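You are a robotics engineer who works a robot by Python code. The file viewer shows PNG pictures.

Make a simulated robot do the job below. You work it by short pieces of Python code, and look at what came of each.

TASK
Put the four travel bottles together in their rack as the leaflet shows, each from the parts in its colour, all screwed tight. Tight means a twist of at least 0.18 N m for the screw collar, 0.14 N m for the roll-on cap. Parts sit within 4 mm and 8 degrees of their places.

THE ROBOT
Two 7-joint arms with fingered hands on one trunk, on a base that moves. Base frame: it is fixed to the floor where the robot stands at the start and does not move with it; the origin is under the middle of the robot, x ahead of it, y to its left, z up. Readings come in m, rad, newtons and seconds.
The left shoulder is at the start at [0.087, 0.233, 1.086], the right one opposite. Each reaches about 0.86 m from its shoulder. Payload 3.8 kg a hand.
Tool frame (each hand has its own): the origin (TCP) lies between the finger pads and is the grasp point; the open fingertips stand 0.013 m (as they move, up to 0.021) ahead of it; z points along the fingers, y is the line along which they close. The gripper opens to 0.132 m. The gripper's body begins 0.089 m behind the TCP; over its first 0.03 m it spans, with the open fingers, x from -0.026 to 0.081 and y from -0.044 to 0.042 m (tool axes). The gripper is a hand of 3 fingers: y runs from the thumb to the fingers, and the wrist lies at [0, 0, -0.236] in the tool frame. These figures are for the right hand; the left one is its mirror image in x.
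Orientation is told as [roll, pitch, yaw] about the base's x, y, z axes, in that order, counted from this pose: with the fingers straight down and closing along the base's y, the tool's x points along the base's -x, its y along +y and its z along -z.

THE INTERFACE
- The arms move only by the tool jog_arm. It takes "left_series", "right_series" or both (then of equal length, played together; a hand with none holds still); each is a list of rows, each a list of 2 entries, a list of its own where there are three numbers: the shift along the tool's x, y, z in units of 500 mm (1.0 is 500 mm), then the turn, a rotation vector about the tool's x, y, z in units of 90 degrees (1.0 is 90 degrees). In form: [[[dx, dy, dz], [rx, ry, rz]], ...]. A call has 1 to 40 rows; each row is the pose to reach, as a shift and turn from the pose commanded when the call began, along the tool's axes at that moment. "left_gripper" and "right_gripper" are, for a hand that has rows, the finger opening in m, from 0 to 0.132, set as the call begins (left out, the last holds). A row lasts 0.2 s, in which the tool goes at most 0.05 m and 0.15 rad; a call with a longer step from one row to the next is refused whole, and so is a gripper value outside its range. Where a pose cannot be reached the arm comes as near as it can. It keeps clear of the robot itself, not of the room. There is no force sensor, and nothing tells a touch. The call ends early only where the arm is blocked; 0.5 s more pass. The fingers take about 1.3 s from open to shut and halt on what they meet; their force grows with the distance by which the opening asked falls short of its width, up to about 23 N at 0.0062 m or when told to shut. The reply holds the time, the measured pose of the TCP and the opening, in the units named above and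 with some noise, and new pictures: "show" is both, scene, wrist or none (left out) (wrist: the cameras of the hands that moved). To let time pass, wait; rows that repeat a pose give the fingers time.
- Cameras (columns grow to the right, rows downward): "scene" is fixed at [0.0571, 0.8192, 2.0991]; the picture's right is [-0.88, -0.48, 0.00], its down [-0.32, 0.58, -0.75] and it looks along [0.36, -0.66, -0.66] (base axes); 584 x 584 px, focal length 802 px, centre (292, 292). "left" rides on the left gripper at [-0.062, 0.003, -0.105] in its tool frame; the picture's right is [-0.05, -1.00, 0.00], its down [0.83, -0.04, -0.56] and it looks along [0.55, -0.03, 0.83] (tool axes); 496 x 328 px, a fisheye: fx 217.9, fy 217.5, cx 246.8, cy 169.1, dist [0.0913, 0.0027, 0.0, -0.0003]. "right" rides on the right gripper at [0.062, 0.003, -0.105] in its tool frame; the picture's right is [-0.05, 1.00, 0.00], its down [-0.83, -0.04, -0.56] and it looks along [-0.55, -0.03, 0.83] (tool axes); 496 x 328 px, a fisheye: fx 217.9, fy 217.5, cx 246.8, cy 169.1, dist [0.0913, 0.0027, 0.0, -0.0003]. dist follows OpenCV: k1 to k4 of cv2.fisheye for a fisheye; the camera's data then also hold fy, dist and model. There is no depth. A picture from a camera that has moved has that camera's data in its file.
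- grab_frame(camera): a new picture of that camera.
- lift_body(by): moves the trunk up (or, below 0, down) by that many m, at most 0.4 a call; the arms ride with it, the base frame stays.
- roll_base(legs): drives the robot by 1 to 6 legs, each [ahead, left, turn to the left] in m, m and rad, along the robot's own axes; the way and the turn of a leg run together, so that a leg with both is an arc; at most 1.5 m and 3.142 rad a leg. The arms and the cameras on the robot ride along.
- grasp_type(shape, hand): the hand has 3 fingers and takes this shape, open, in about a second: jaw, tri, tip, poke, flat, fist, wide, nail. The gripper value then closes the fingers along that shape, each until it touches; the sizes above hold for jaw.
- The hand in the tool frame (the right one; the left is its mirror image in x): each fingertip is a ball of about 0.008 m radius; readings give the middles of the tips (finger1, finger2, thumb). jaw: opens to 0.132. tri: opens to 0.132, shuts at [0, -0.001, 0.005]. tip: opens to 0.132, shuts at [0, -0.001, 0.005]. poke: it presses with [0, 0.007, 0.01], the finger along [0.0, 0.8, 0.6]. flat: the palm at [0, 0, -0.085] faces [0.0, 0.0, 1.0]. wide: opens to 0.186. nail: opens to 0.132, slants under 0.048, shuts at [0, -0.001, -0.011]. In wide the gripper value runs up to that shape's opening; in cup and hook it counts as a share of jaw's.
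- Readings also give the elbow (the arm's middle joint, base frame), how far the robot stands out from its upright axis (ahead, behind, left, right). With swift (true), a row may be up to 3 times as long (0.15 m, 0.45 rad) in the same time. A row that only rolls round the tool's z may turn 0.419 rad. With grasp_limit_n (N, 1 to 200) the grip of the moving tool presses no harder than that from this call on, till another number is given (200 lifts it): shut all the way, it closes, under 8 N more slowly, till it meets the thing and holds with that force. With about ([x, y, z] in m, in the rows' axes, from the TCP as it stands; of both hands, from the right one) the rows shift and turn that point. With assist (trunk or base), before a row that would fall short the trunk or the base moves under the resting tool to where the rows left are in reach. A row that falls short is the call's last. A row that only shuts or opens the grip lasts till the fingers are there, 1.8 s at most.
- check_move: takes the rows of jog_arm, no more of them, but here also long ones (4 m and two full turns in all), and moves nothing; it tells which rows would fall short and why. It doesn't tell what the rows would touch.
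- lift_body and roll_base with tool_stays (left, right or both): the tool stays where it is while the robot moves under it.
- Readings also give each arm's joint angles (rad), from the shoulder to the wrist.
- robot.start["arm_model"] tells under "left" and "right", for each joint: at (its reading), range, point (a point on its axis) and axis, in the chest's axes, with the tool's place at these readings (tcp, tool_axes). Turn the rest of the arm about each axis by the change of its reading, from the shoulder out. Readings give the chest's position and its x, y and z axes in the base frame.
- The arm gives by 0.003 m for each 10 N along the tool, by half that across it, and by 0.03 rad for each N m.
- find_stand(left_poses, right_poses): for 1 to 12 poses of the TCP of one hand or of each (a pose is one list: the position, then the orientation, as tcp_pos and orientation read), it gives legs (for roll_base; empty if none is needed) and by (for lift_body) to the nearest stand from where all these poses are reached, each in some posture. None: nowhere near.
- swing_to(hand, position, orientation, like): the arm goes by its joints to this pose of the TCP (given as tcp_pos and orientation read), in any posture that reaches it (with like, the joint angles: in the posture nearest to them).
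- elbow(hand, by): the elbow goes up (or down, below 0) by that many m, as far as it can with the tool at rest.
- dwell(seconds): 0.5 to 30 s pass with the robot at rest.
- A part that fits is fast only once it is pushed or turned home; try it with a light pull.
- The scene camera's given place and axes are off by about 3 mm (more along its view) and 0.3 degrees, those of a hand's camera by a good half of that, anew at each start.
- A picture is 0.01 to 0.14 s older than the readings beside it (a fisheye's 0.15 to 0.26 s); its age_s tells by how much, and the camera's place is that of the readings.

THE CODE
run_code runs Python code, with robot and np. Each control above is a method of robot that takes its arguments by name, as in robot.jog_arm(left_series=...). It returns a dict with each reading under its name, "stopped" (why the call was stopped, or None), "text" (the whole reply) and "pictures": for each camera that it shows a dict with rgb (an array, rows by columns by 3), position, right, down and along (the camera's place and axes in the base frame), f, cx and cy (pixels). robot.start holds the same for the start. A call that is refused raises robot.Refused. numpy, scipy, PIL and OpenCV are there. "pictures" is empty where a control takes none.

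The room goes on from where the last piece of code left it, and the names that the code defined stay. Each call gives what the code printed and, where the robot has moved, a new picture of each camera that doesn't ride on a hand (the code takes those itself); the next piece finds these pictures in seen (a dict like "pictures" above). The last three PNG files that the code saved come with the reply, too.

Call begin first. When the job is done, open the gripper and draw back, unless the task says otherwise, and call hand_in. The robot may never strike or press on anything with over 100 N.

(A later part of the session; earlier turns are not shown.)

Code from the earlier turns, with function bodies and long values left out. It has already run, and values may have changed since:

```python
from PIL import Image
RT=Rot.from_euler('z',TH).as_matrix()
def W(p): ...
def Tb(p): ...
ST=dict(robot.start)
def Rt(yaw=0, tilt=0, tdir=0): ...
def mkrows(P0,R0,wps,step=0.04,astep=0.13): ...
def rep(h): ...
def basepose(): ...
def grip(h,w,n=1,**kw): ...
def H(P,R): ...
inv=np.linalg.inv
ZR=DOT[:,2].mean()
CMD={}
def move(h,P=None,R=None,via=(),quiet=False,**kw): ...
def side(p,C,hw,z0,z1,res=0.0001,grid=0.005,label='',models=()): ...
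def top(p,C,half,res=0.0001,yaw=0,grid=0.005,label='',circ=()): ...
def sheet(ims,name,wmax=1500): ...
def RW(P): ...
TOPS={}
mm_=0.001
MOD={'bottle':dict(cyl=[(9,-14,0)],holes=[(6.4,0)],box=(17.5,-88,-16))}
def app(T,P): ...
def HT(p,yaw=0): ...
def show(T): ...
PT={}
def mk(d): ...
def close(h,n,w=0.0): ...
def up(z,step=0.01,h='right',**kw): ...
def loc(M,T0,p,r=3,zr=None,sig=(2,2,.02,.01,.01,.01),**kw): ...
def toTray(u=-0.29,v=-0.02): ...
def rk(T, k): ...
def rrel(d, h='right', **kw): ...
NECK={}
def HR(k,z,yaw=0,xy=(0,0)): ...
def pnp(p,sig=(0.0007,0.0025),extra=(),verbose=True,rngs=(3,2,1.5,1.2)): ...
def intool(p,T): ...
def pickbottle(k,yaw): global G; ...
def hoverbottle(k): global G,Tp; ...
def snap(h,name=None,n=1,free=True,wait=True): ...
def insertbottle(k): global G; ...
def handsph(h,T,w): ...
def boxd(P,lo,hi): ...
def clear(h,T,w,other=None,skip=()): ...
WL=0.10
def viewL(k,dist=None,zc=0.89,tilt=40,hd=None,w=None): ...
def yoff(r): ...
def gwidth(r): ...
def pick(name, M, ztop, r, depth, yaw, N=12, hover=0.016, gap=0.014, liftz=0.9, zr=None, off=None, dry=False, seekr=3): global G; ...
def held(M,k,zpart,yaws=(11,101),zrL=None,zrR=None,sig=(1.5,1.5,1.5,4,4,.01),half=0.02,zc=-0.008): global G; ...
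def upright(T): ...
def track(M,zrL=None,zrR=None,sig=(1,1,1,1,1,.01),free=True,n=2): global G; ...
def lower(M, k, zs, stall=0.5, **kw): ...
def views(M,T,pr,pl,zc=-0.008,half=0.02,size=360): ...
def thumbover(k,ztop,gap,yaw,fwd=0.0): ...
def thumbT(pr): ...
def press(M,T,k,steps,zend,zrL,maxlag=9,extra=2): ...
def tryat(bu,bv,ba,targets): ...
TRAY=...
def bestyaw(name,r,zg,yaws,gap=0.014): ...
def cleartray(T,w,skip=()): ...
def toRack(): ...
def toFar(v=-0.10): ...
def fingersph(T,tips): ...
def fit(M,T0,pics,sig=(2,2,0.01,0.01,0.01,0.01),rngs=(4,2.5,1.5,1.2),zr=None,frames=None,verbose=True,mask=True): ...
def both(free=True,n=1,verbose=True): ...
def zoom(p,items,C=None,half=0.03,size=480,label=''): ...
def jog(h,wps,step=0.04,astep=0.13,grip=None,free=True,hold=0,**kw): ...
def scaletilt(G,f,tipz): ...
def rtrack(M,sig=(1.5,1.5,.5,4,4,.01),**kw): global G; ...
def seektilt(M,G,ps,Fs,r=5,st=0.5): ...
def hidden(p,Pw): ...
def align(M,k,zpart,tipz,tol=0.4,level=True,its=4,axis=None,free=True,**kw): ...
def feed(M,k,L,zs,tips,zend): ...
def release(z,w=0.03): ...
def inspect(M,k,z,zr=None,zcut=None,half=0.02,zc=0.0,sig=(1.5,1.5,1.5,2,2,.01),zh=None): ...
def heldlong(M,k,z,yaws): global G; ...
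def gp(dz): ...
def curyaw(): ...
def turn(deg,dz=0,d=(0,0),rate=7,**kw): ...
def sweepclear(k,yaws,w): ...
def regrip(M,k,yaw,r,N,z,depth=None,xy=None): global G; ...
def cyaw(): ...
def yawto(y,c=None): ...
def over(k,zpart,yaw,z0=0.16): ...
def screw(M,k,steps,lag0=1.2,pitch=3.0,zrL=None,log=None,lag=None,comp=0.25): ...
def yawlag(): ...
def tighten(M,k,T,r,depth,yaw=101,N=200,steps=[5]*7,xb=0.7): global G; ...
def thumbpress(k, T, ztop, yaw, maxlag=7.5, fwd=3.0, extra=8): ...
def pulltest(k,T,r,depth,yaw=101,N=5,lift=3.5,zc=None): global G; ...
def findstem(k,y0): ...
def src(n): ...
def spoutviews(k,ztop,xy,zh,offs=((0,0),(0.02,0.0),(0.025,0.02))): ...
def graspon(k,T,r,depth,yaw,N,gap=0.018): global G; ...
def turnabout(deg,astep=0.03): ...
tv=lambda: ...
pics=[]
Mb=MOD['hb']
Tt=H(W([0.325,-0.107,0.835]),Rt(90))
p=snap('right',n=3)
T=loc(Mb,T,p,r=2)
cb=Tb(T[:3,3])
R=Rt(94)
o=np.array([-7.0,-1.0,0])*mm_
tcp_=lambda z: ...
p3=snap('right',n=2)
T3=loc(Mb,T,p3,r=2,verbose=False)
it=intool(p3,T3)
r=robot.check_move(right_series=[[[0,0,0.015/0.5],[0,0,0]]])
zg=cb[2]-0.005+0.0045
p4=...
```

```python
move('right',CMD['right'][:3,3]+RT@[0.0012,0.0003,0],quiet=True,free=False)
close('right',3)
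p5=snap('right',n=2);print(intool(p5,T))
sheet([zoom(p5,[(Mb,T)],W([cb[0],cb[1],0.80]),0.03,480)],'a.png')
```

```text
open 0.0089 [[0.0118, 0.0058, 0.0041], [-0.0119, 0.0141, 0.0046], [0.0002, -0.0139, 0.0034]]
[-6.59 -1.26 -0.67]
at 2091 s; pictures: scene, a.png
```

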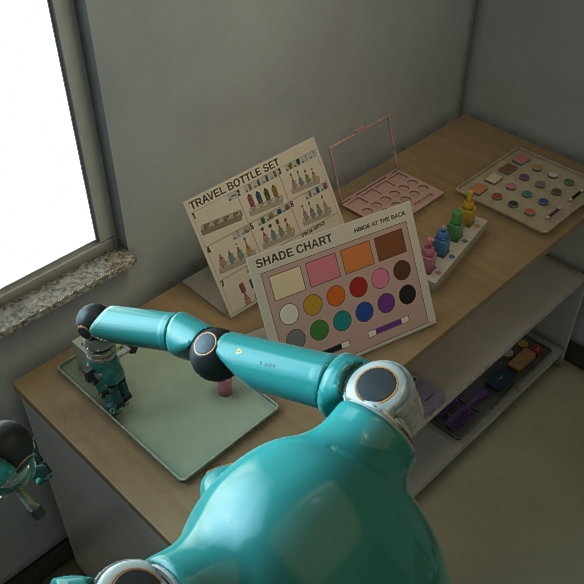

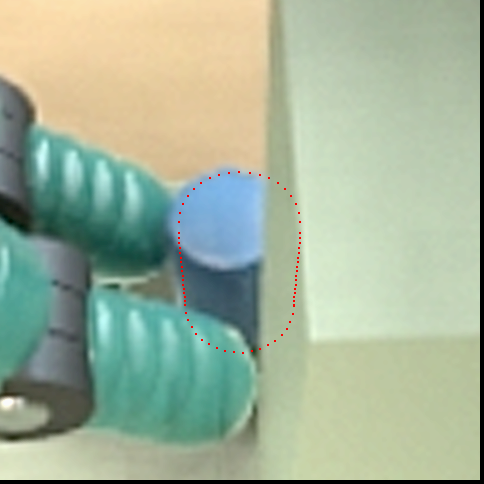

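```python
G=inv(p5['T'])@T
move('right',CMD['right'][:3,3]+RT@[-0.001,0,0.003],step=0.002,quiet=True,free=False)
move('right',CMD['right'][:3,3]+RT@[-0.025,-0.002,0],step=0.005,quiet=True)
p=snap('right',n=2);p['fs']=fingersph(p['T'],ST['right_fingertips'])
T=fit(Mb,p['T']@G,[p],sig=(2,2,1,5,5,.01),rngs=(3,2,1.5,1.2));print(show(T),intool(p,T),ST['right_fingertips'])
sheet([zoom(p,[(Mb,T)],T[:3,3]-[0,0,0.008],0.03,480)],'a.png')
```

```text
fit d [-1.34  0.26 -0.18  2.73 -3.07 -0.  ] n [32] med 0.15
[ 324.94 -103.52  807.58] tilt(u,v) [-3.09 -2.71] yaw -0.1 [-6.93  0.06 -0.49] [[0.0118, 0.0058, 0.0041], [-0.0119, 0.0141, 0.0046], [0.0002, -0.0139, 0.0034]]
at 2094 s; pictures: scene, a.png
```

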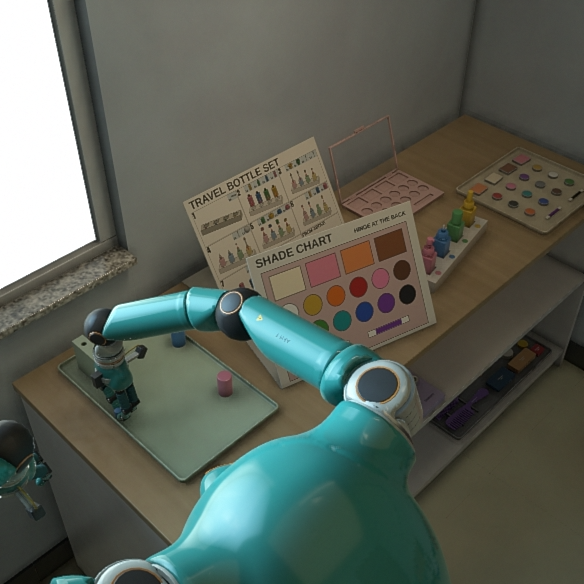

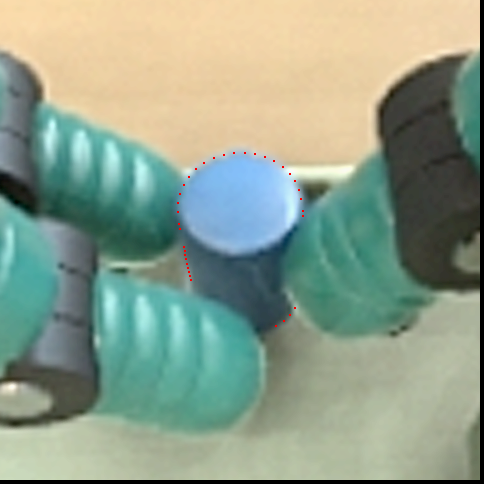

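```python
G=inv(p['T'])@T
move('right',CMD['right'][:3,3]+RT@[-0.065,-0.004,0],step=0.01,quiet=True)
print(cleartray(H(CMD['right'][:3,3]+RT@[0,-0.06,0],CMD['right'][:3,:3]),0.03,['Hblue']))
move('right',CMD['right'][:3,3]+RT@[0,-0.06,0],step=0.01,quiet=True)
p,T=rtrack(Mb);print(show(T))
dz=T[2,3]-0.8043
move('right',CMD['right'][:3,3]-[0,0,dz+0.0006],step=0.002,quiet=True,free=False)
p,T=rtrack(Mb);print(show(T));ims=[zoom(p,[(Mb,T)],T[:3,3]-[0,0,0.008],0.025,400)]
grip('right',0.03,4)
up(0.83,0.008,quiet=True,free=False)
p=snap('right',n=3);c_=Tb(T[:3,3]);T=loc(Mb,HT([c_[0],c_[1],0.8043]),p);print(show(T));PT['Hblue']=T
sheet(ims+[zoom(p,[],T[:3,3]-[0,0,0.008],0.02,400)],'a.png')
```

```text
{'stand': 33, 'rim': 59, 'Opink': 86}
G [-6.94  0.37 -0.43] axis [1.5 3.4] [[0.0118, 0.0058, 0.0041], [-0.0119, 0.0141, 0.0046], [0.0002, -0.0139, 0.0034]]
[ 258.76 -168.    807.4 ] tilt(u,v) [-3.39 -1.92] yaw -0.1
G [-7.13  0.43 -0.39] axis [2.2 4.2] [[0.0118, 0.0058, 0.0041], [-0.0119, 0.0141, 0.0046], [0.0002, -0.0139, 0.0034]]
[ 258.69 -167.6   803.18] tilt(u,v) [-4.2  -2.66] yaw -0.1
fit d [ 0.23  0.06 -0.    0.   -0.    0.  ] n [73] med 0.19
[ 259.43 -168.04  804.3 ] tilt(u,v) [-0. -0.] yaw 0.0
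at 2103 s; pictures: scene, a.png
```

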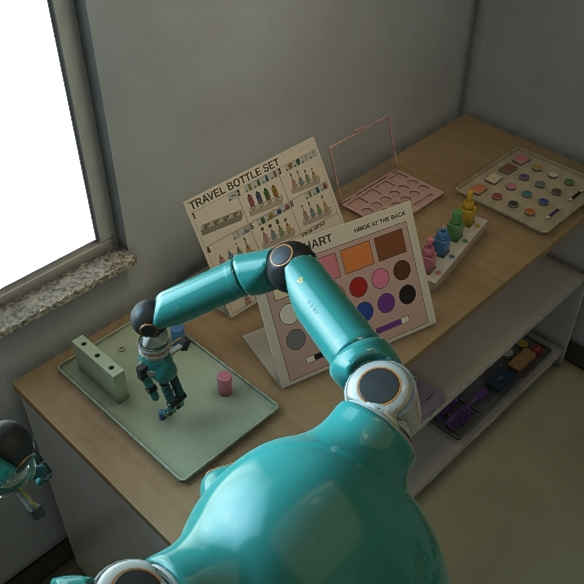

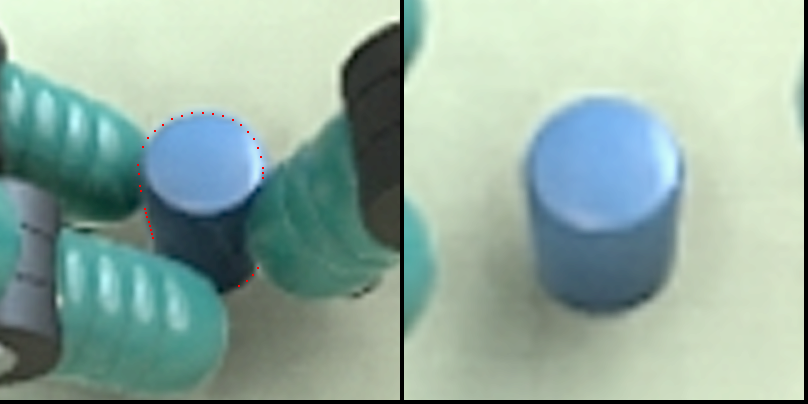

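```python
cb=Tb(T[:3,3]);ims=[]
def lookside(yaw,back=0.03,z=0.825,w=0.06):
    R=Rt(yaw);P=W([cb[0],cb[1],z])+R@[back,0,0]
    print(yaw,cleartray(H(P,R),w))
    move('right',np.r_[P[:2],0.85],R,grip=w,quiet=True);move('right',P,step=0.015,quiet=True)
    p=snap('right',n=4);up(0.85,0.02,quiet=True)
    return side(p,cb,0.014,0.775,0.812,0.0001,label=str(yaw),grid=1)
up(0.85,0.02,quiet=True)
for y in (90,0,-90):ims.append(lookside(y))
for y in (-135,-180):
    R=Rt(y);print(cleartray(H(W([cb[0],cb[1],0.825])+R@[0.03,0,0],R),0.06))
sheet(ims,'a.png');rep('right')
```

```text
90 {'Hblue': 28, 'stand': 44, 'Opink': 76}
0 {'Hblue': 28, 'rim': 32, 'Opink': 63}
-90 {'stand': 21, 'Hblue': 28, 'rim': 29}
{'stand': 24, 'rim': 25, 'Hblue': 28}
{'Hblue': 28, 'rim': 32, 'stand': 44}
right T [ 0.2579 -0.1384  0.8503] rpy [ -0.2   0.1 -89.8] open 0.0592 q [1.986, 0.684, -2.11, 1.349, 2.096, -0.948, 0.817] elb [ 0.067 -0.302  1.248]
at 2116 s; pictures: scene, a.png
```

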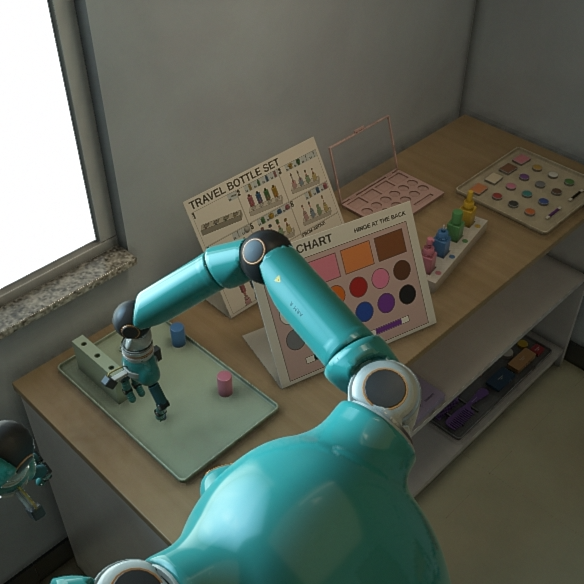

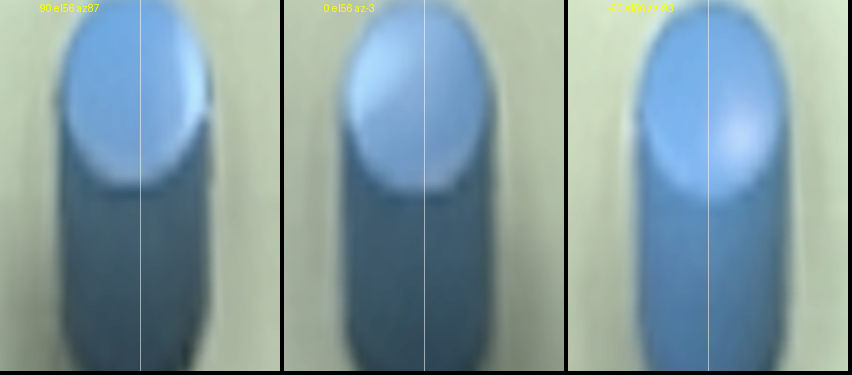

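```python
ims=[lookside(-180)]
move('right',W([cb[0],cb[1],0.87]),Rt(-60),quiet=True)
move('right',W([cb[0],cb[1],0.87]),Rt(60),quiet=True)
R=Rt(90,30,90);P=W([cb[0],cb[1]-0.012,0.822]);print(cleartray(H(P,R),0.06))
r=robot.check_move(right_series=mkrows(CMD['right'][:3,3],CMD['right'][:3,:3],[(P+[0,0,0.04],R),(P,R)],0.04,0.13));print(r['text'][:200])
sheet(ims,'a.png')
```

```text
-180 {'Hblue': 28, 'rim': 32, 'stand': 44}
{'Hblue': 25, 'Opink': 37, 'stand': 45}
every row is in reach
right fingertips at the last pose, as now bent (base frame): [[0.775, -0.018, 0.811], [0.781, 0.002, 0.823], [0.851, -0.031, 0.818]]
at 2129 s; pictures: scene, a.png
```

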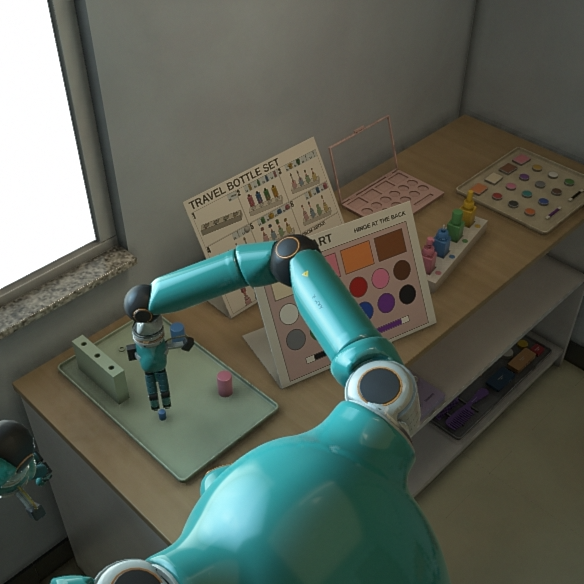

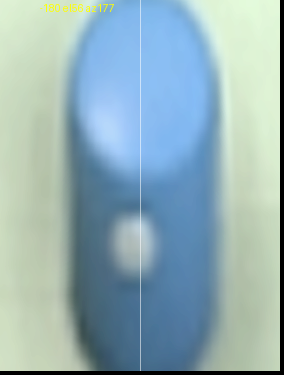

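```python
move('right',W([cb[0],cb[1],0.87]),Rt(-20),grip=gwidth(7.5)+0.014,quiet=True)
move('right',W([cb[0],cb[1],0.87]),Rt(-102),quiet=True)
bestyaw('Hblue',7.5,0.802,[-102])
ims=pick('Hblue',Mb,0.8043,7.5,7.5,-102,N=7,liftz=None)
p,T=rtrack(Mb);print(show(T))
sheet(ims+[zoom(p,[(Mb,T)],T[:3,3]-[0,0,0.008],0.025,360)],'a.png')
```

```text
Hblue -102 {'stand': 36, 'rim': 54, 'Opink': 113}
fit d [-0.12 -0.34  0.   -0.    0.    0.  ] n [73] med 0.16
[ 258.31 -166.88  804.3 ] tilt(u,v) [0. 0.] yaw 0.0
before [-0.15  3.63  0.48]
at grasp [ 0.39  2.84 -2.39]
open 0.0067 [[0.0122, 0.0105, 0.0051], [-0.0119, 0.0106, 0.0057], [0.0001, -0.0115, 0.0042]]
held [ 0.05  2.66 -2.39] 0.0066
G [-0.12  3.22 -2.4 ] axis [-0.1  2. ] [[0.0122, 0.0105, 0.0051], [-0.0119, 0.0106, 0.0057], [0.0001, -0.0115, 0.0042]]
[ 259.51 -166.91  815.22] tilt(u,v) [ 1.78 -0.6 ] yaw 0.0
at 2143 s; pictures: scene, a.png
```

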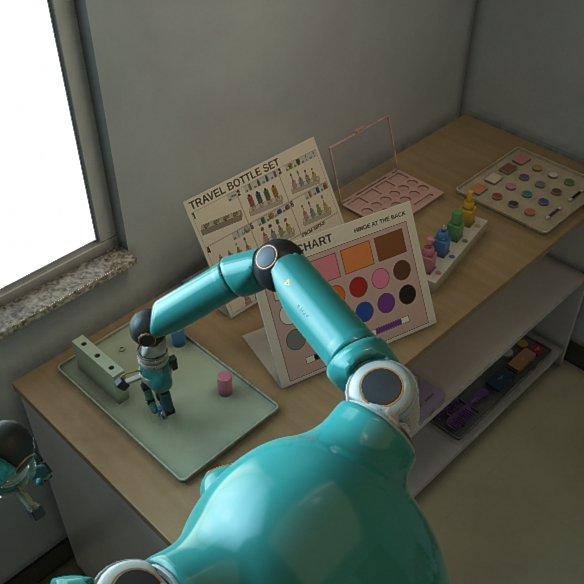

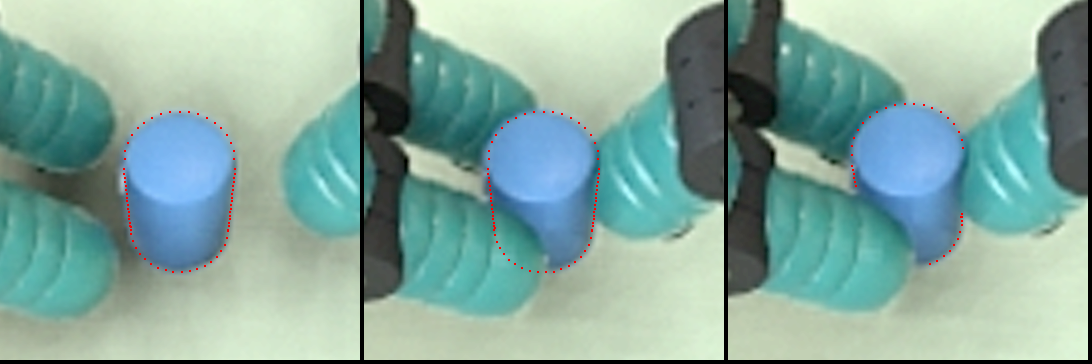

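```python
TRAY.pop('Hblue');M=Mb
up(0.95,0.025,quiet=True)
move('right',W([0.2,-0.2,0.98]),Rt(0),quiet=True)
toRack();print(basepose())
p,T=rtrack(M)
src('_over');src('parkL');rep('left')
```

```text
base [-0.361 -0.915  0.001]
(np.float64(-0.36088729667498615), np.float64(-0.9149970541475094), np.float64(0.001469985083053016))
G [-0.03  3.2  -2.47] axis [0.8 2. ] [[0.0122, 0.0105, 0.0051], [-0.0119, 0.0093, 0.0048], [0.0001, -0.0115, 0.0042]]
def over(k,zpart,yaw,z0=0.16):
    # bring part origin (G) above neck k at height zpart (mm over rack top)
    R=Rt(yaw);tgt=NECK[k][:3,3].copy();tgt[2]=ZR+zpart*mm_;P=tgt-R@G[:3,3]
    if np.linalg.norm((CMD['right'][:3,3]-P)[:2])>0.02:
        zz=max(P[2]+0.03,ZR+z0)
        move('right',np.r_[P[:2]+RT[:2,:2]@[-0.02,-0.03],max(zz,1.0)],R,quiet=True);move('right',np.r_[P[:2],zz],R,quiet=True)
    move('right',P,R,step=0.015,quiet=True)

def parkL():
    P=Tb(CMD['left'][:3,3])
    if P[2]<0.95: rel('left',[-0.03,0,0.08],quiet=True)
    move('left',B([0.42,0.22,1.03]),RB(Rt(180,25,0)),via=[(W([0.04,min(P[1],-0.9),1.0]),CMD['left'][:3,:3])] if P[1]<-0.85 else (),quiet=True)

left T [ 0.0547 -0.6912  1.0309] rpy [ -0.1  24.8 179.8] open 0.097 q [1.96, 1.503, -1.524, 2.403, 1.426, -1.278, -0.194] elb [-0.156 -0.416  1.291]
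at 2161 s; pictures: scene
```

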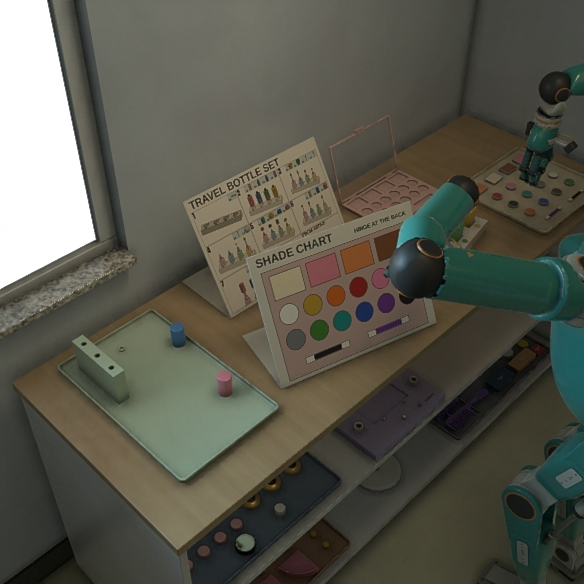

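```python
ims=findstem(1,(0.5,-0.3))
ims+=held(M,1,85.6+21+6,yaws=(11,101),zc=-0.012)
sheet(ims,'a.png')
```

```text
fit d [-0.22  0.89  0.06 -0.   -0.01  0.  ] n [46, 63] med 0.22
stem xyz [-0.32 -0.61 85.76] tilt [-0.01  0.  ] yaw 0.0
fit d [-0.5  -0.51  0.78 -0.51  0.03 -0.  ] n [35, 39, 34, 38] med 0.22
in tool [ 0.46  3.13 -3.25] xyz [  0.04  -0.93 113.2 ] tilt [-1.93 -1.42] yaw -167.8 neck xyz [-0.32 -0.61 61.7 ] tilt [0. 0.] yaw 0.0
at 2179 s; pictures: scene, a.png
```

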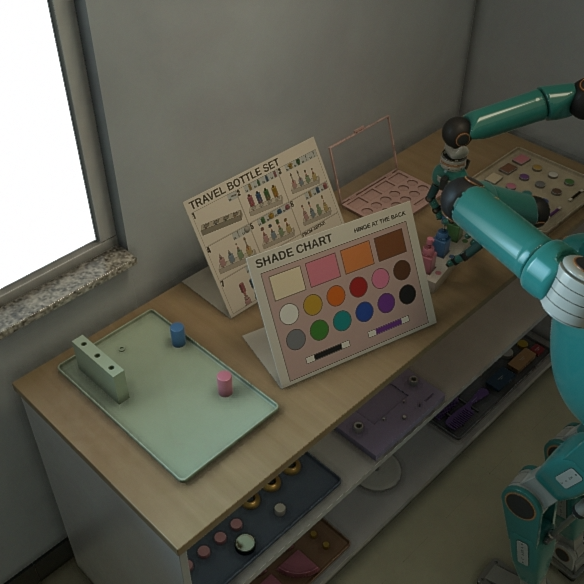

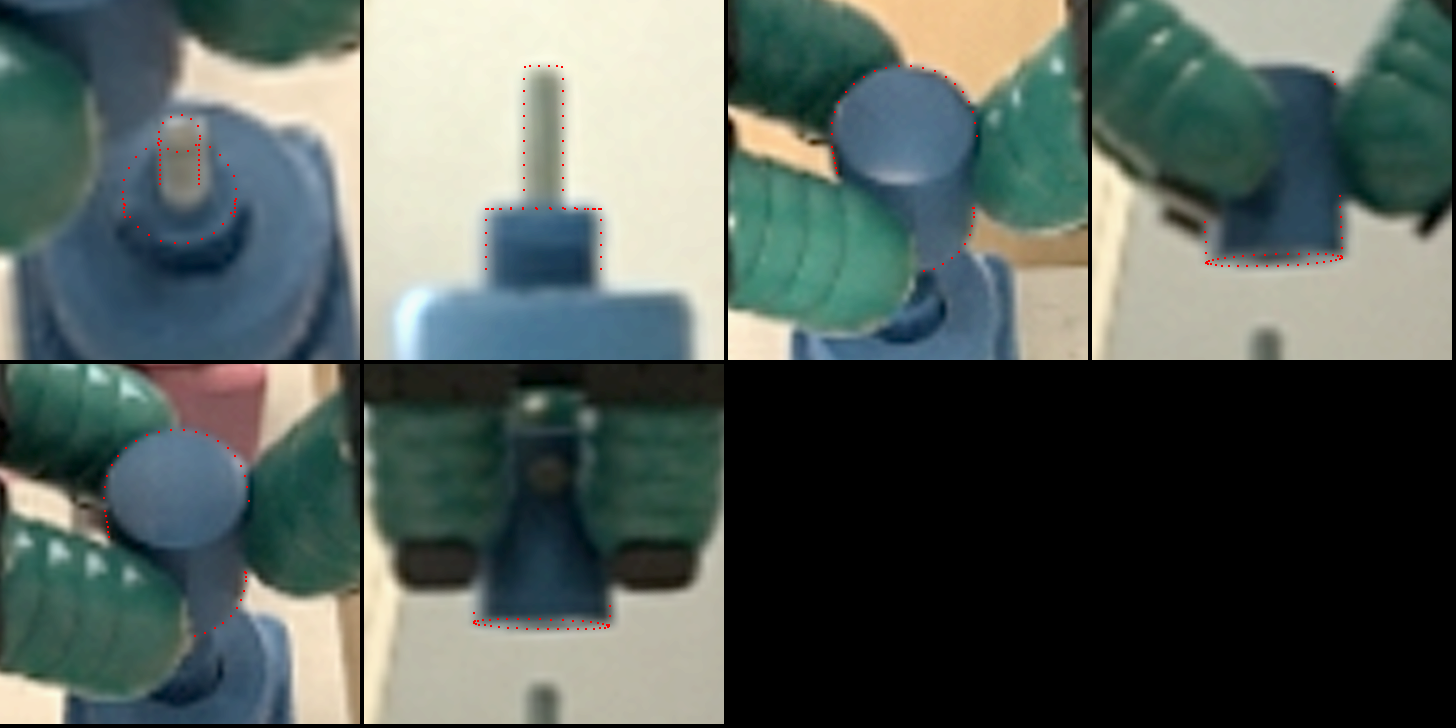

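```python
sg=(.6,.6,.6,.3,.3,.01)
T,pr,pl=align(M,1,85.7+21+2,-21,its=6,tol=0.35,sig=sg)
c_=Tb(NECK[1][:3,3])
ims=views(M,T,pr,pl,-0.016,0.022)
T,pr,pl=lower(M,1,[2.0,1.5,1.5,1.5],stall=-1,sig=sg)
ims+=views(M,T,pr,pl,-0.016,0.022)
sheet(ims+[side(pl,c_,0.02,0.88,0.925,0.000125)],'a.png')
```

```text
align tip err [1.07 0.03] tilt 2.33 z 113.21 lag -0.1
align tip err [-1.14 -0.34] tilt 0.16 z 109.44 lag 0.2
align tip err [0.04 0.54] tilt 0.11 z 108.5 lag -0.1
align tip err [ 0.51 -0.3 ] tilt 0.11 z 108.42 lag -0.1
align tip err [ 0.49 -0.33] tilt 0.15 z 108.47 lag 0.0
align tip err [-0.1   0.57] tilt 0.16 z 108.52 lag 0.1
-2.0 xyz [ -1.11  -0.86 106.31] tilt [ 0.2  -0.11] yaw -168.0 G [ 0.5  3.2 -3.4] lag -0.1 0.2
-1.5 xyz [ -1.19  -0.63 105.34] tilt [ 0.16 -0.05] yaw -168.0 G [ 0.6  3.2 -3.5] lag 0.3 0.1
-1.5 xyz [ -1.21  -0.8  104.13] tilt [ 0.13 -0.07] yaw -168.0 G [ 0.6  3.2 -3.5] lag 0.5 -0.5
-1.5 xyz [ -0.24   0.04 101.92] tilt [0.12 0.02] yaw -167.9 G [ 0.4  3.1 -3.2] lag 0.1 0.2
at 2188 s; pictures: scene, a.png
```

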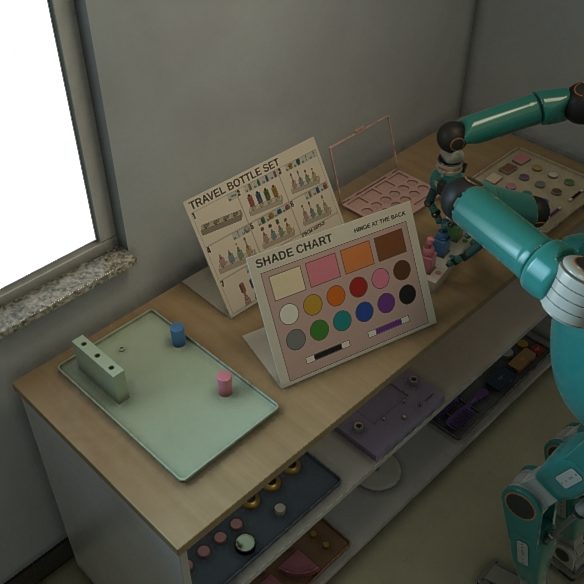

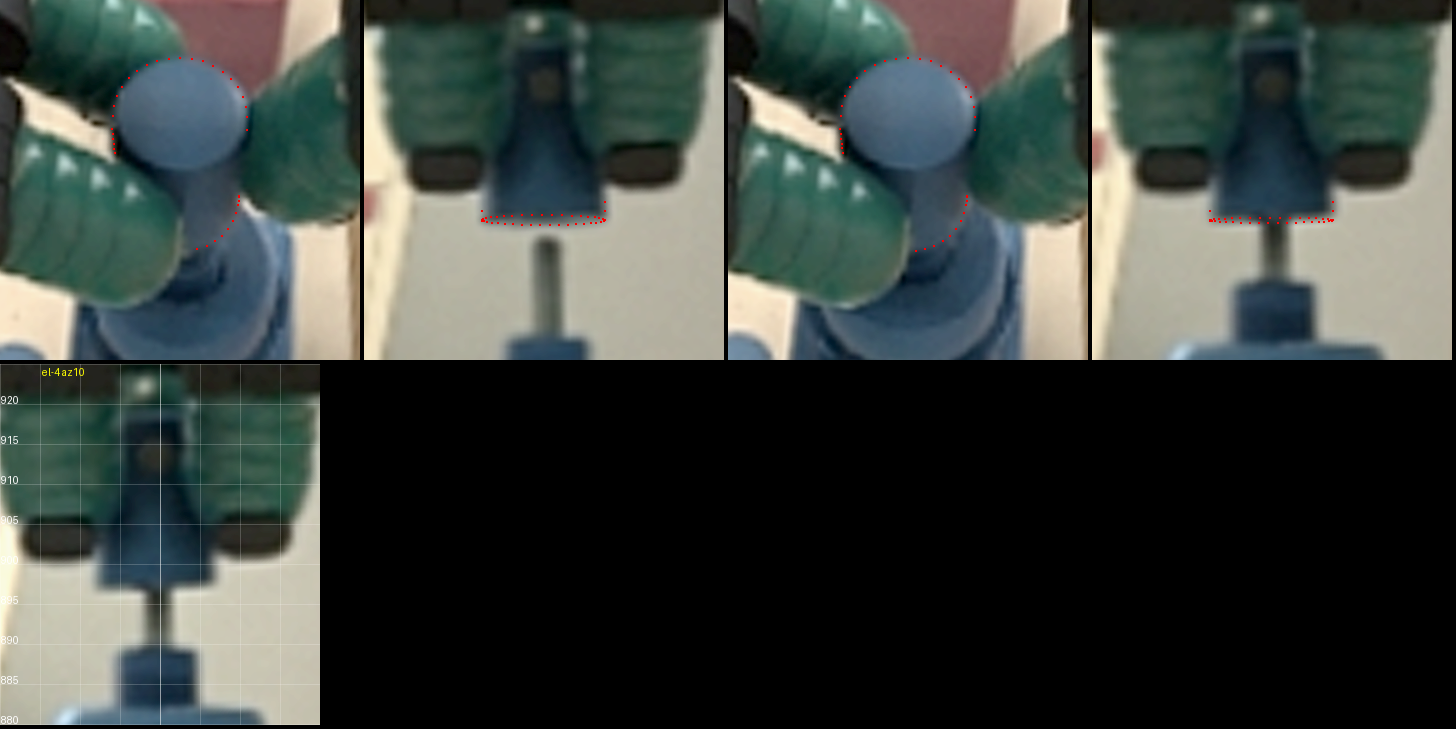

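```python
T,pr,pl=lower(M,1,[1.5,1.5,1.5,1.5],stall=0.3,sig=sg)
ims=views(M,T,pr,pl,-0.016,0.022)
sheet(ims+[side(pl,c_,0.02,0.88,0.925,0.000125)],'a.png')
```

```text
-1.5 xyz [ -0.16  -0.08 101.02] tilt [-0.07  0.07] yaw -168.0 G [ 0.4  3.  -3.3] lag 0.7 0.3
-1.5 xyz [ 0.   -0.21 99.85] tilt [-0.08  0.08] yaw -168.0 G [ 0.7  3.  -3.7] lag 0.5 -0.6
-1.5 xyz [-0.   -0.84 99.92] tilt [-0.3   0.09] yaw -168.0 G [ 0.7  3.4 -4.1] lag 1.8 2.0
stalled
at 2191 s; pictures: scene, a.png
```

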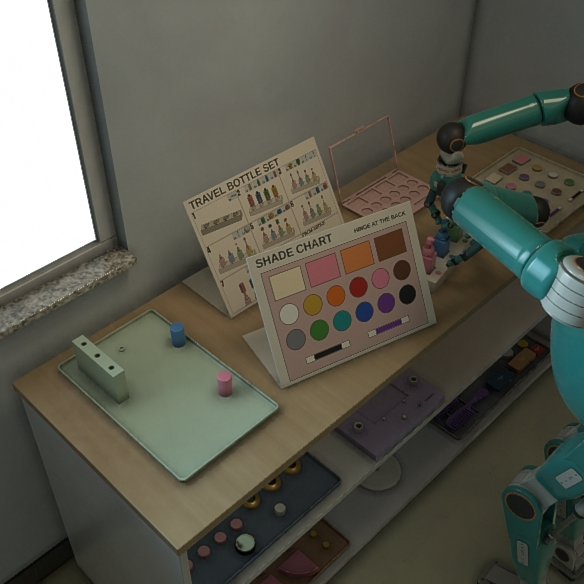

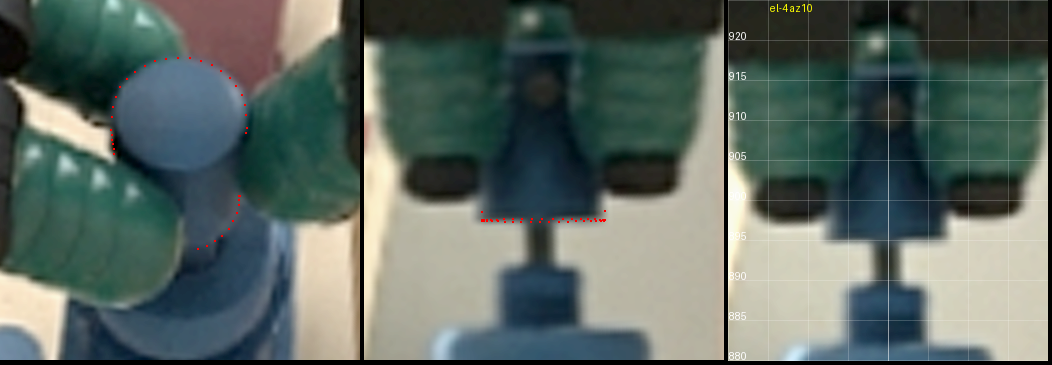

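```python
rrel([0,0,1.5],step=0.0015,free=False,quiet=True)
release(0.13)
T,ims=inspect(M,1,100,zc=-0.014,half=0.022,sig=(1.5,1.5,1.5,3,3,.01))
ims+=thumbpress(1,T,100,101,maxlag=8.5,fwd=3)
T,im2=inspect(M,1,99,zc=-0.014,half=0.022,sig=(1.5,1.5,3,3,3,.01),zh=0.13)
pr,pl=both(n=3,verbose=False)
sheet(ims+im2+[side(pl,c_,0.02,0.875,0.92,0.000125)],'a.png')
```

```text
fit d [ 0.02 -0.72 -0.13  0.57 -1.68  0.  ] n [66, 62] med 0.16
inspect xyz [-0.3  -1.33 99.87] tilt [-1.68 -0.57] yaw -0.0
clear {'table': 135, 'chart': 122, 'rack': 97, 'b0': 54, 'b2': 58, 'b3': 126, 'hand': 21}
lag, nail height [(0.4, 100.1), (1.8, 99.5), (3.9, 99.7), (5.5, 99.4), (7.0, 99.1), (9.2, 99.4)]
fit d [ 0.07  0.35  0.88  0.61 -1.33  0.  ] n [67, 71] med 0.26
inspect xyz [-0.23 -0.98 99.88] tilt [-1.33 -0.61] yaw -0.0
at 2209 s; pictures: scene, a.png
```

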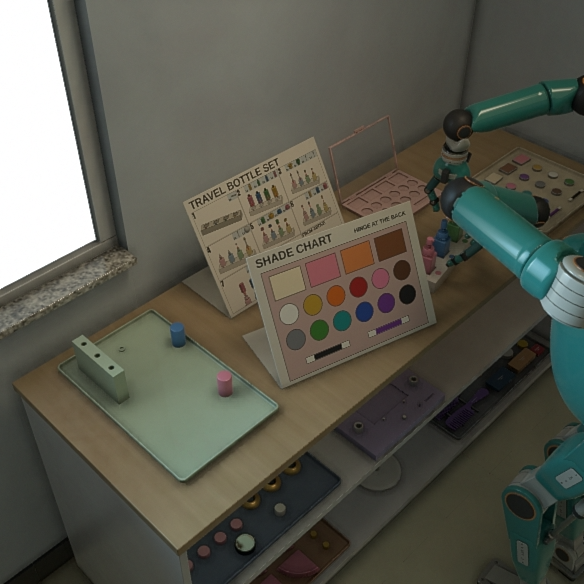

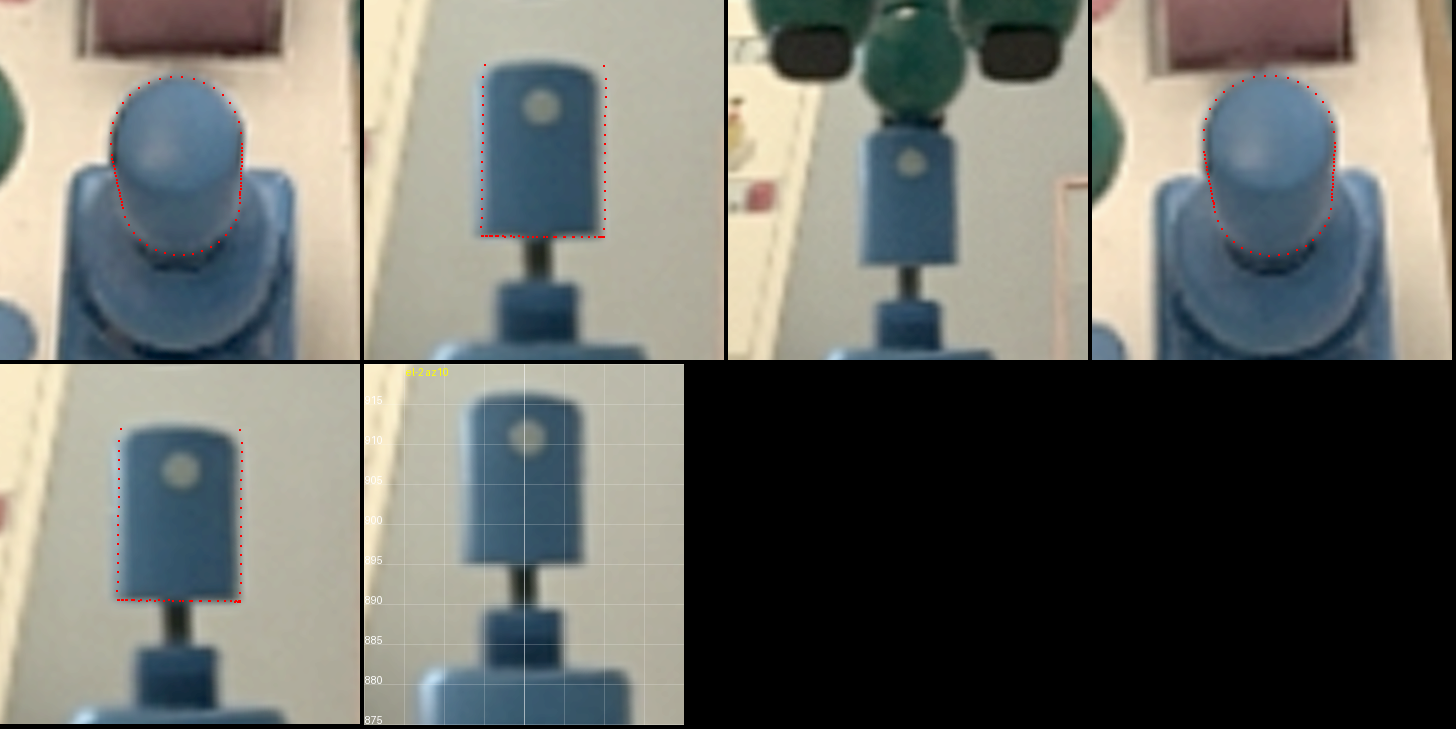

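```python
TOPS[1]=0.101
ims=pulltest(1,T,7.5,depth=7)
T,im2=inspect(M,1,100,zc=-0.014,half=0.022,sig=(1.5,1.5,3,3,3,.01),zh=0.13)
sheet(ims+im2,'a.png')
```

```text
open 0.0046 [[0.0121, 0.0095, 0.0053], [-0.0126, 0.0138, 0.0052], [0.0, -0.0106, 0.0039]]
fit d [ 0.15  0.3  -0.12  0.25 -1.63  0.  ] n [63, 68] med 0.23
inspect xyz [-0.15 -1.03 99.88] tilt [-1.63 -0.25] yaw -0.0
at 2222 s; pictures: scene, a.png
```

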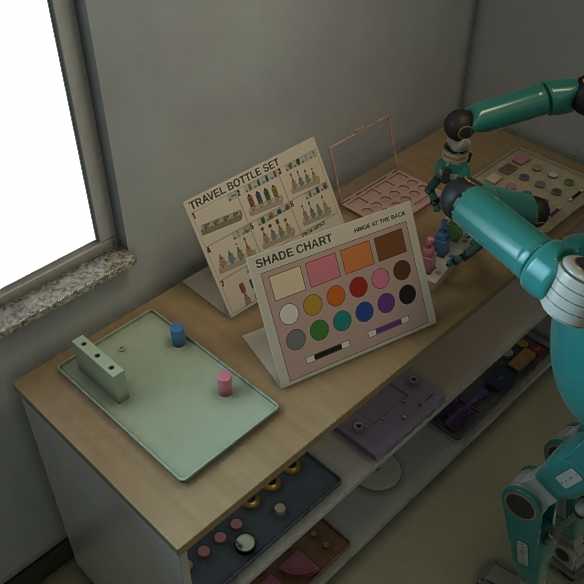

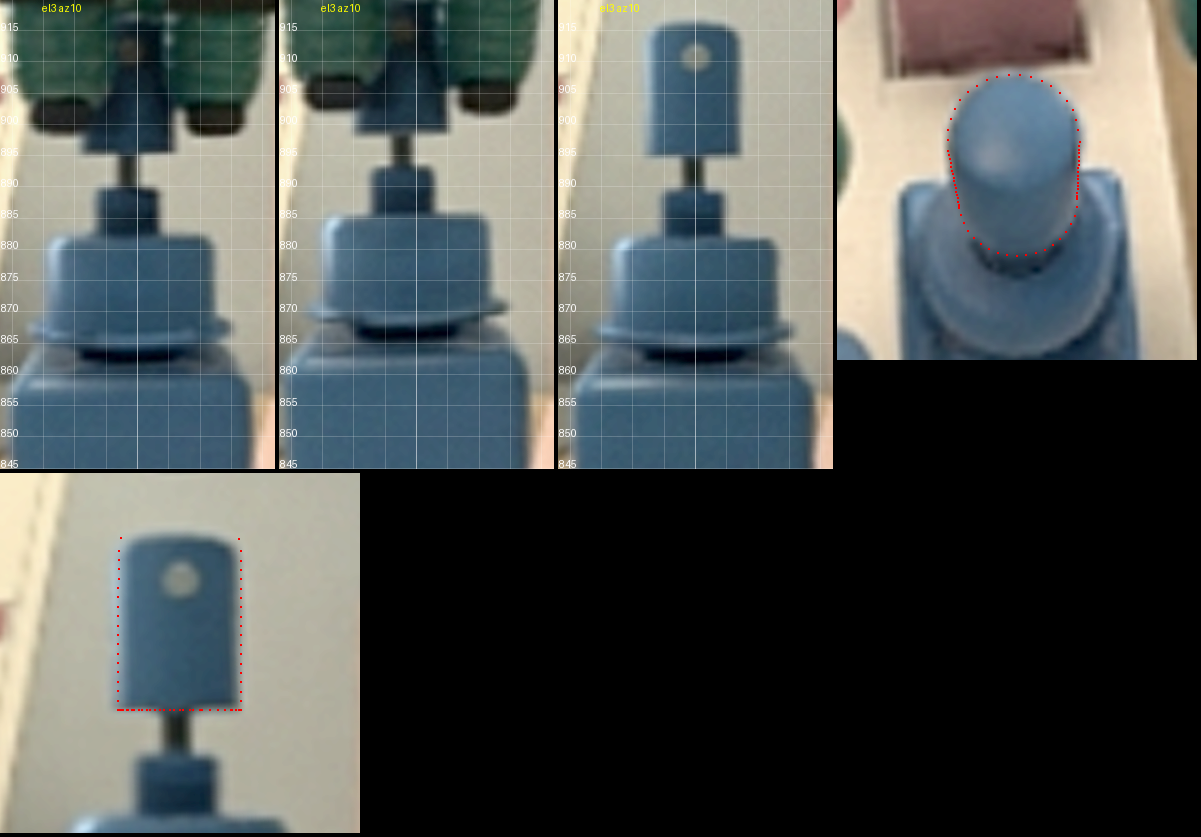

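```python
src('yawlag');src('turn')
Mc=MOD['collar']
move('right',RW([0,0.5*0.078,0.14]),Rt(101),quiet=True)
move('right',RW([0,1.5*0.078,0.14]),Rt(101),grip=gwidth(13.2)+0.016,quiet=True)
viewL(0)
Mc2={'cyl':[(12.6,-1,0,'f'),(13.2,-14,-1,'s'),(15.8,-15.3,-14,'b')]}
NECK[0]=HR(0,61.7,0,(0,-0.5))
T,ims=inspect(Mc2,0,65.6,zc=0.0,half=0.028,sig=(1.5,1.5,1,1,1,.01),zh=0.125)
sheet(ims,'a.png')
```

```text
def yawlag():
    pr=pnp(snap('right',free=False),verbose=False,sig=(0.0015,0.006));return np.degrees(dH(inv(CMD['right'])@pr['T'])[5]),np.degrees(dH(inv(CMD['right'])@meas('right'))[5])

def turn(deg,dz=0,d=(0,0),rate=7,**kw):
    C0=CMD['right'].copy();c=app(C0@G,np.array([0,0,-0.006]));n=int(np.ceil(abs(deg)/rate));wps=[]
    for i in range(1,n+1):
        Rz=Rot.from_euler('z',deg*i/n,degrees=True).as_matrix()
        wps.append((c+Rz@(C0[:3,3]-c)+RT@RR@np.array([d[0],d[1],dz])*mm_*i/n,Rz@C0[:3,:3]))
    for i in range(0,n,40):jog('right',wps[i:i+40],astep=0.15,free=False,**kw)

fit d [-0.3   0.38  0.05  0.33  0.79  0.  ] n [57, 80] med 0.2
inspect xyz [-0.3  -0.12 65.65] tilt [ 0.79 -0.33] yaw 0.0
at 2226 s; pictures: scene, a.png
```

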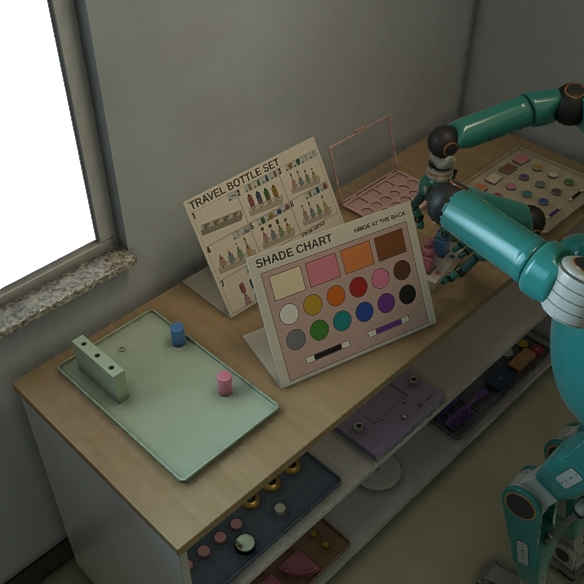

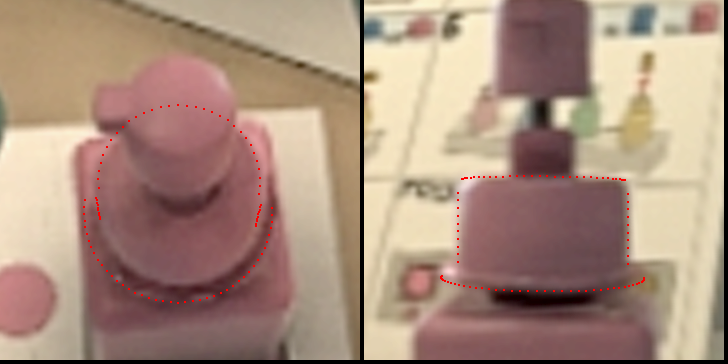

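```python
for y in (101,70):
    R=Rt(y);print(y,clear('right',H(T[:3,3]-R@[0,yoff(13.2)*mm_,-0.0005],R),gwidth(13.2)+0.016,(CMD['left'],WL),skip=[0]))
ims=tighten(Mc2,0,T,13.2,5,yaw=101,steps=[4]*6)
T,im2=inspect(Mc2,0,65.6,zc=0.0,half=0.028,sig=(1.5,1.5,1,1,1,.01),zh=0.125)
ims+=im2+spoutviews(0,94.8,(0.2,-0.5),0.125,offs=((0,0),))
sheet(ims,'a.png')
```

```text
101 {'table': 90, 'chart': 40, 'rack': 52, 'b1': 42, 'b2': 104, 'b3': 155, 'hand': 37}
70 {'table': 90, 'chart': 46, 'rack': 52, 'b1': 36, 'b2': 104, 'b3': 155, 'hand': 44}
open 0.018 [[0.0122, 0.0171, 0.0051], [-0.012, 0.0157, 0.0048], [-0.0002, -0.0169, 0.005]]
base -0.06 lag,asym [(np.float64(-0.25), 1.4), (np.float64(-0.31), 1.4), (np.float64(-0.22), 0.4), (np.float64(-0.01), 0.4), (np.float64(-0.08), -0.6), (np.float64(-0.53), -4.5)]
after release -0.06
fit d [-0.26 -0.49  0.08 -0.32  1.19  0.  ] n [50, 83] med 0.16
inspect xyz [-0.26 -0.99 65.68] tilt [1.19 0.32] yaw -0.0
at 2246 s; pictures: scene, a.png
```

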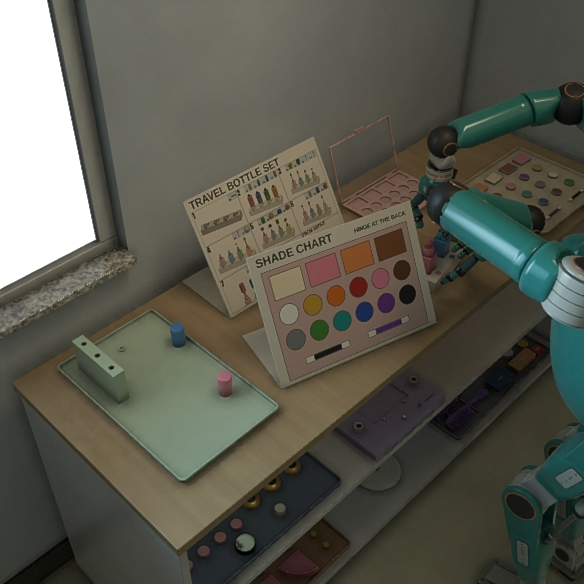

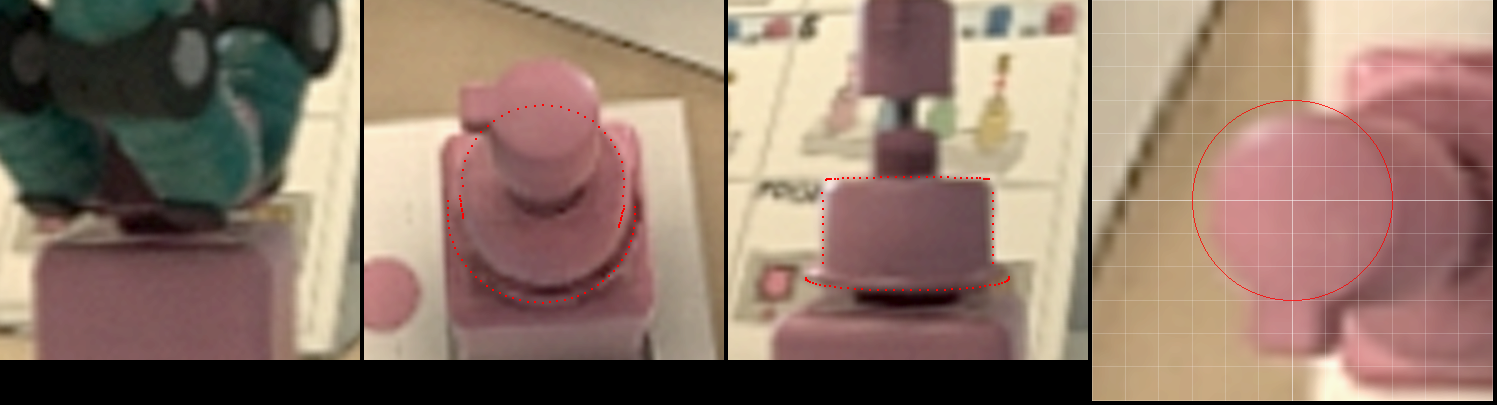

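```python
ims=tighten(Mc2,0,T,13.2,5,yaw=101,steps=[4]*9)
T,im2=inspect(Mc2,0,65.6,zc=0.0,half=0.028,sig=(1.5,1.5,1,1,1,.01),zh=0.125)
ims+=im2+spoutviews(0,94.8,(0.2,-0.5),0.125,offs=((0,0),))
sheet(ims,'a.png')
```

```text
open 0.0185 [[0.012, 0.0163, 0.0049], [-0.0122, 0.0149, 0.005], [0.0, -0.0182, 0.0041]]
base 0.03 lag,asym [(np.float64(-0.49), 1.3), (np.float64(-0.9), 1.3), (np.float64(-0.66), -0.2), (np.float64(-0.16), -1.3), (np.float64(-0.24), -2.6), (np.float64(-0.77), -3.2), (np.float64(-0.7), -4.5)]
after release -0.27
fit d [-0.24 -0.29  0.01 -0.03  0.79  0.  ] n [53, 69] med 0.19
inspect xyz [-0.24 -0.79 65.61] tilt [0.79 0.03] yaw -0.0
at 2267 s; pictures: scene, a.png
```

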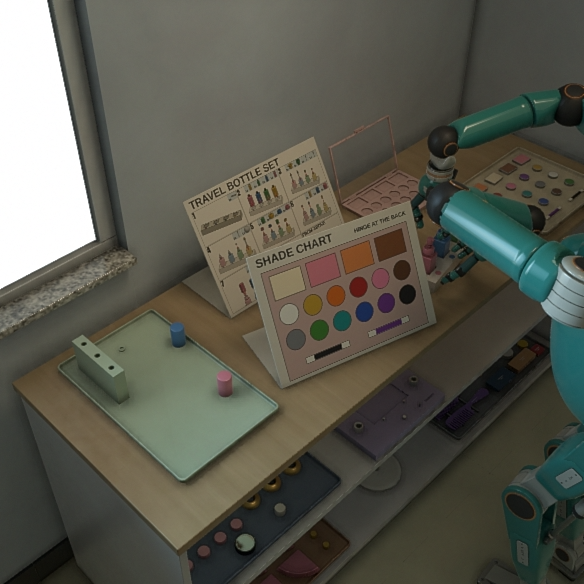

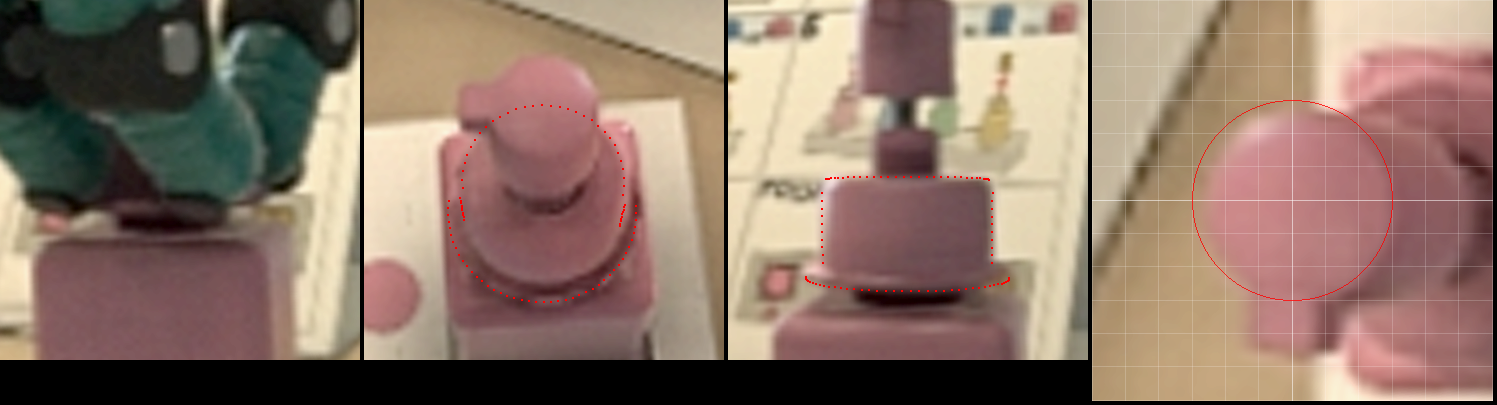

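```python
def placeon(k,T,r,depth,yaw=101,xb=0.7):
    global G
    G=H([xb*mm_,yoff(r)*mm_,0.0045-depth*mm_],np.diag([-1.,1,-1]));T=upright(T)
    if abs(ST['right_opening']-(gwidth(r)+0.016))>0.004:grip('right',gwidth(r)+0.016,2)
    P=T[:3,3]-Rt(yaw)@G[:3,3]
    move('right',np.r_[P[:2],max(CMD['right'][2,3],P[2])],Rt(yaw),quiet=True);move('right',P,step=0.008,quiet=True)
    for it in range(3):
        pr,pl=both(verbose=False);e=T[:3,3]-app(pr['T'],G[:3,3])
        if np.linalg.norm(e)<0.0007 or it==2:break
        move('right',CMD['right'][:3,3]+e*0.6,quiet=True)
def sweep(n,stop=True):
    out=[]
    for i in range(n):
        turn(-4);yl=np.mean([yawlag(),yawlag()]);f=ST['right_fingertips'];a=(f[0][1]-f[1][1])*1000;out.append((yl,a))
        if stop and a<-4:break
    return np.array(out)
placeon(0,T,13.2,5)
print('base',np.mean(yawlag()))
free0=sweep(7,False);print(free0.T.round(2))
up(ZR+0.125,0.008,quiet=True,free=False)
for run in ([-0.25,-0.31,-0.22,-0.01,-0.08,-0.53],[-0.49,-0.9,-0.66,-0.16,-0.24,-0.77,-0.7]):
    print('torque',(-np.radians(np.array(run)-free0[:len(run),0])/0.03).round(2))
```

```text
base -0.20153004824442566
[[ 0.21 -0.04  0.1  -0.02 -0.01 -0.13 -0.27]
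 [ 0.6   0.6   0.6   0.6   0.6   0.6   0.6 ]]
torque [ 0.27  0.16  0.19 -0.01  0.04  0.24]
torque [0.41 0.5  0.44 0.08 0.13 0.37 0.25]
at 2285 s; pictures: scene
```

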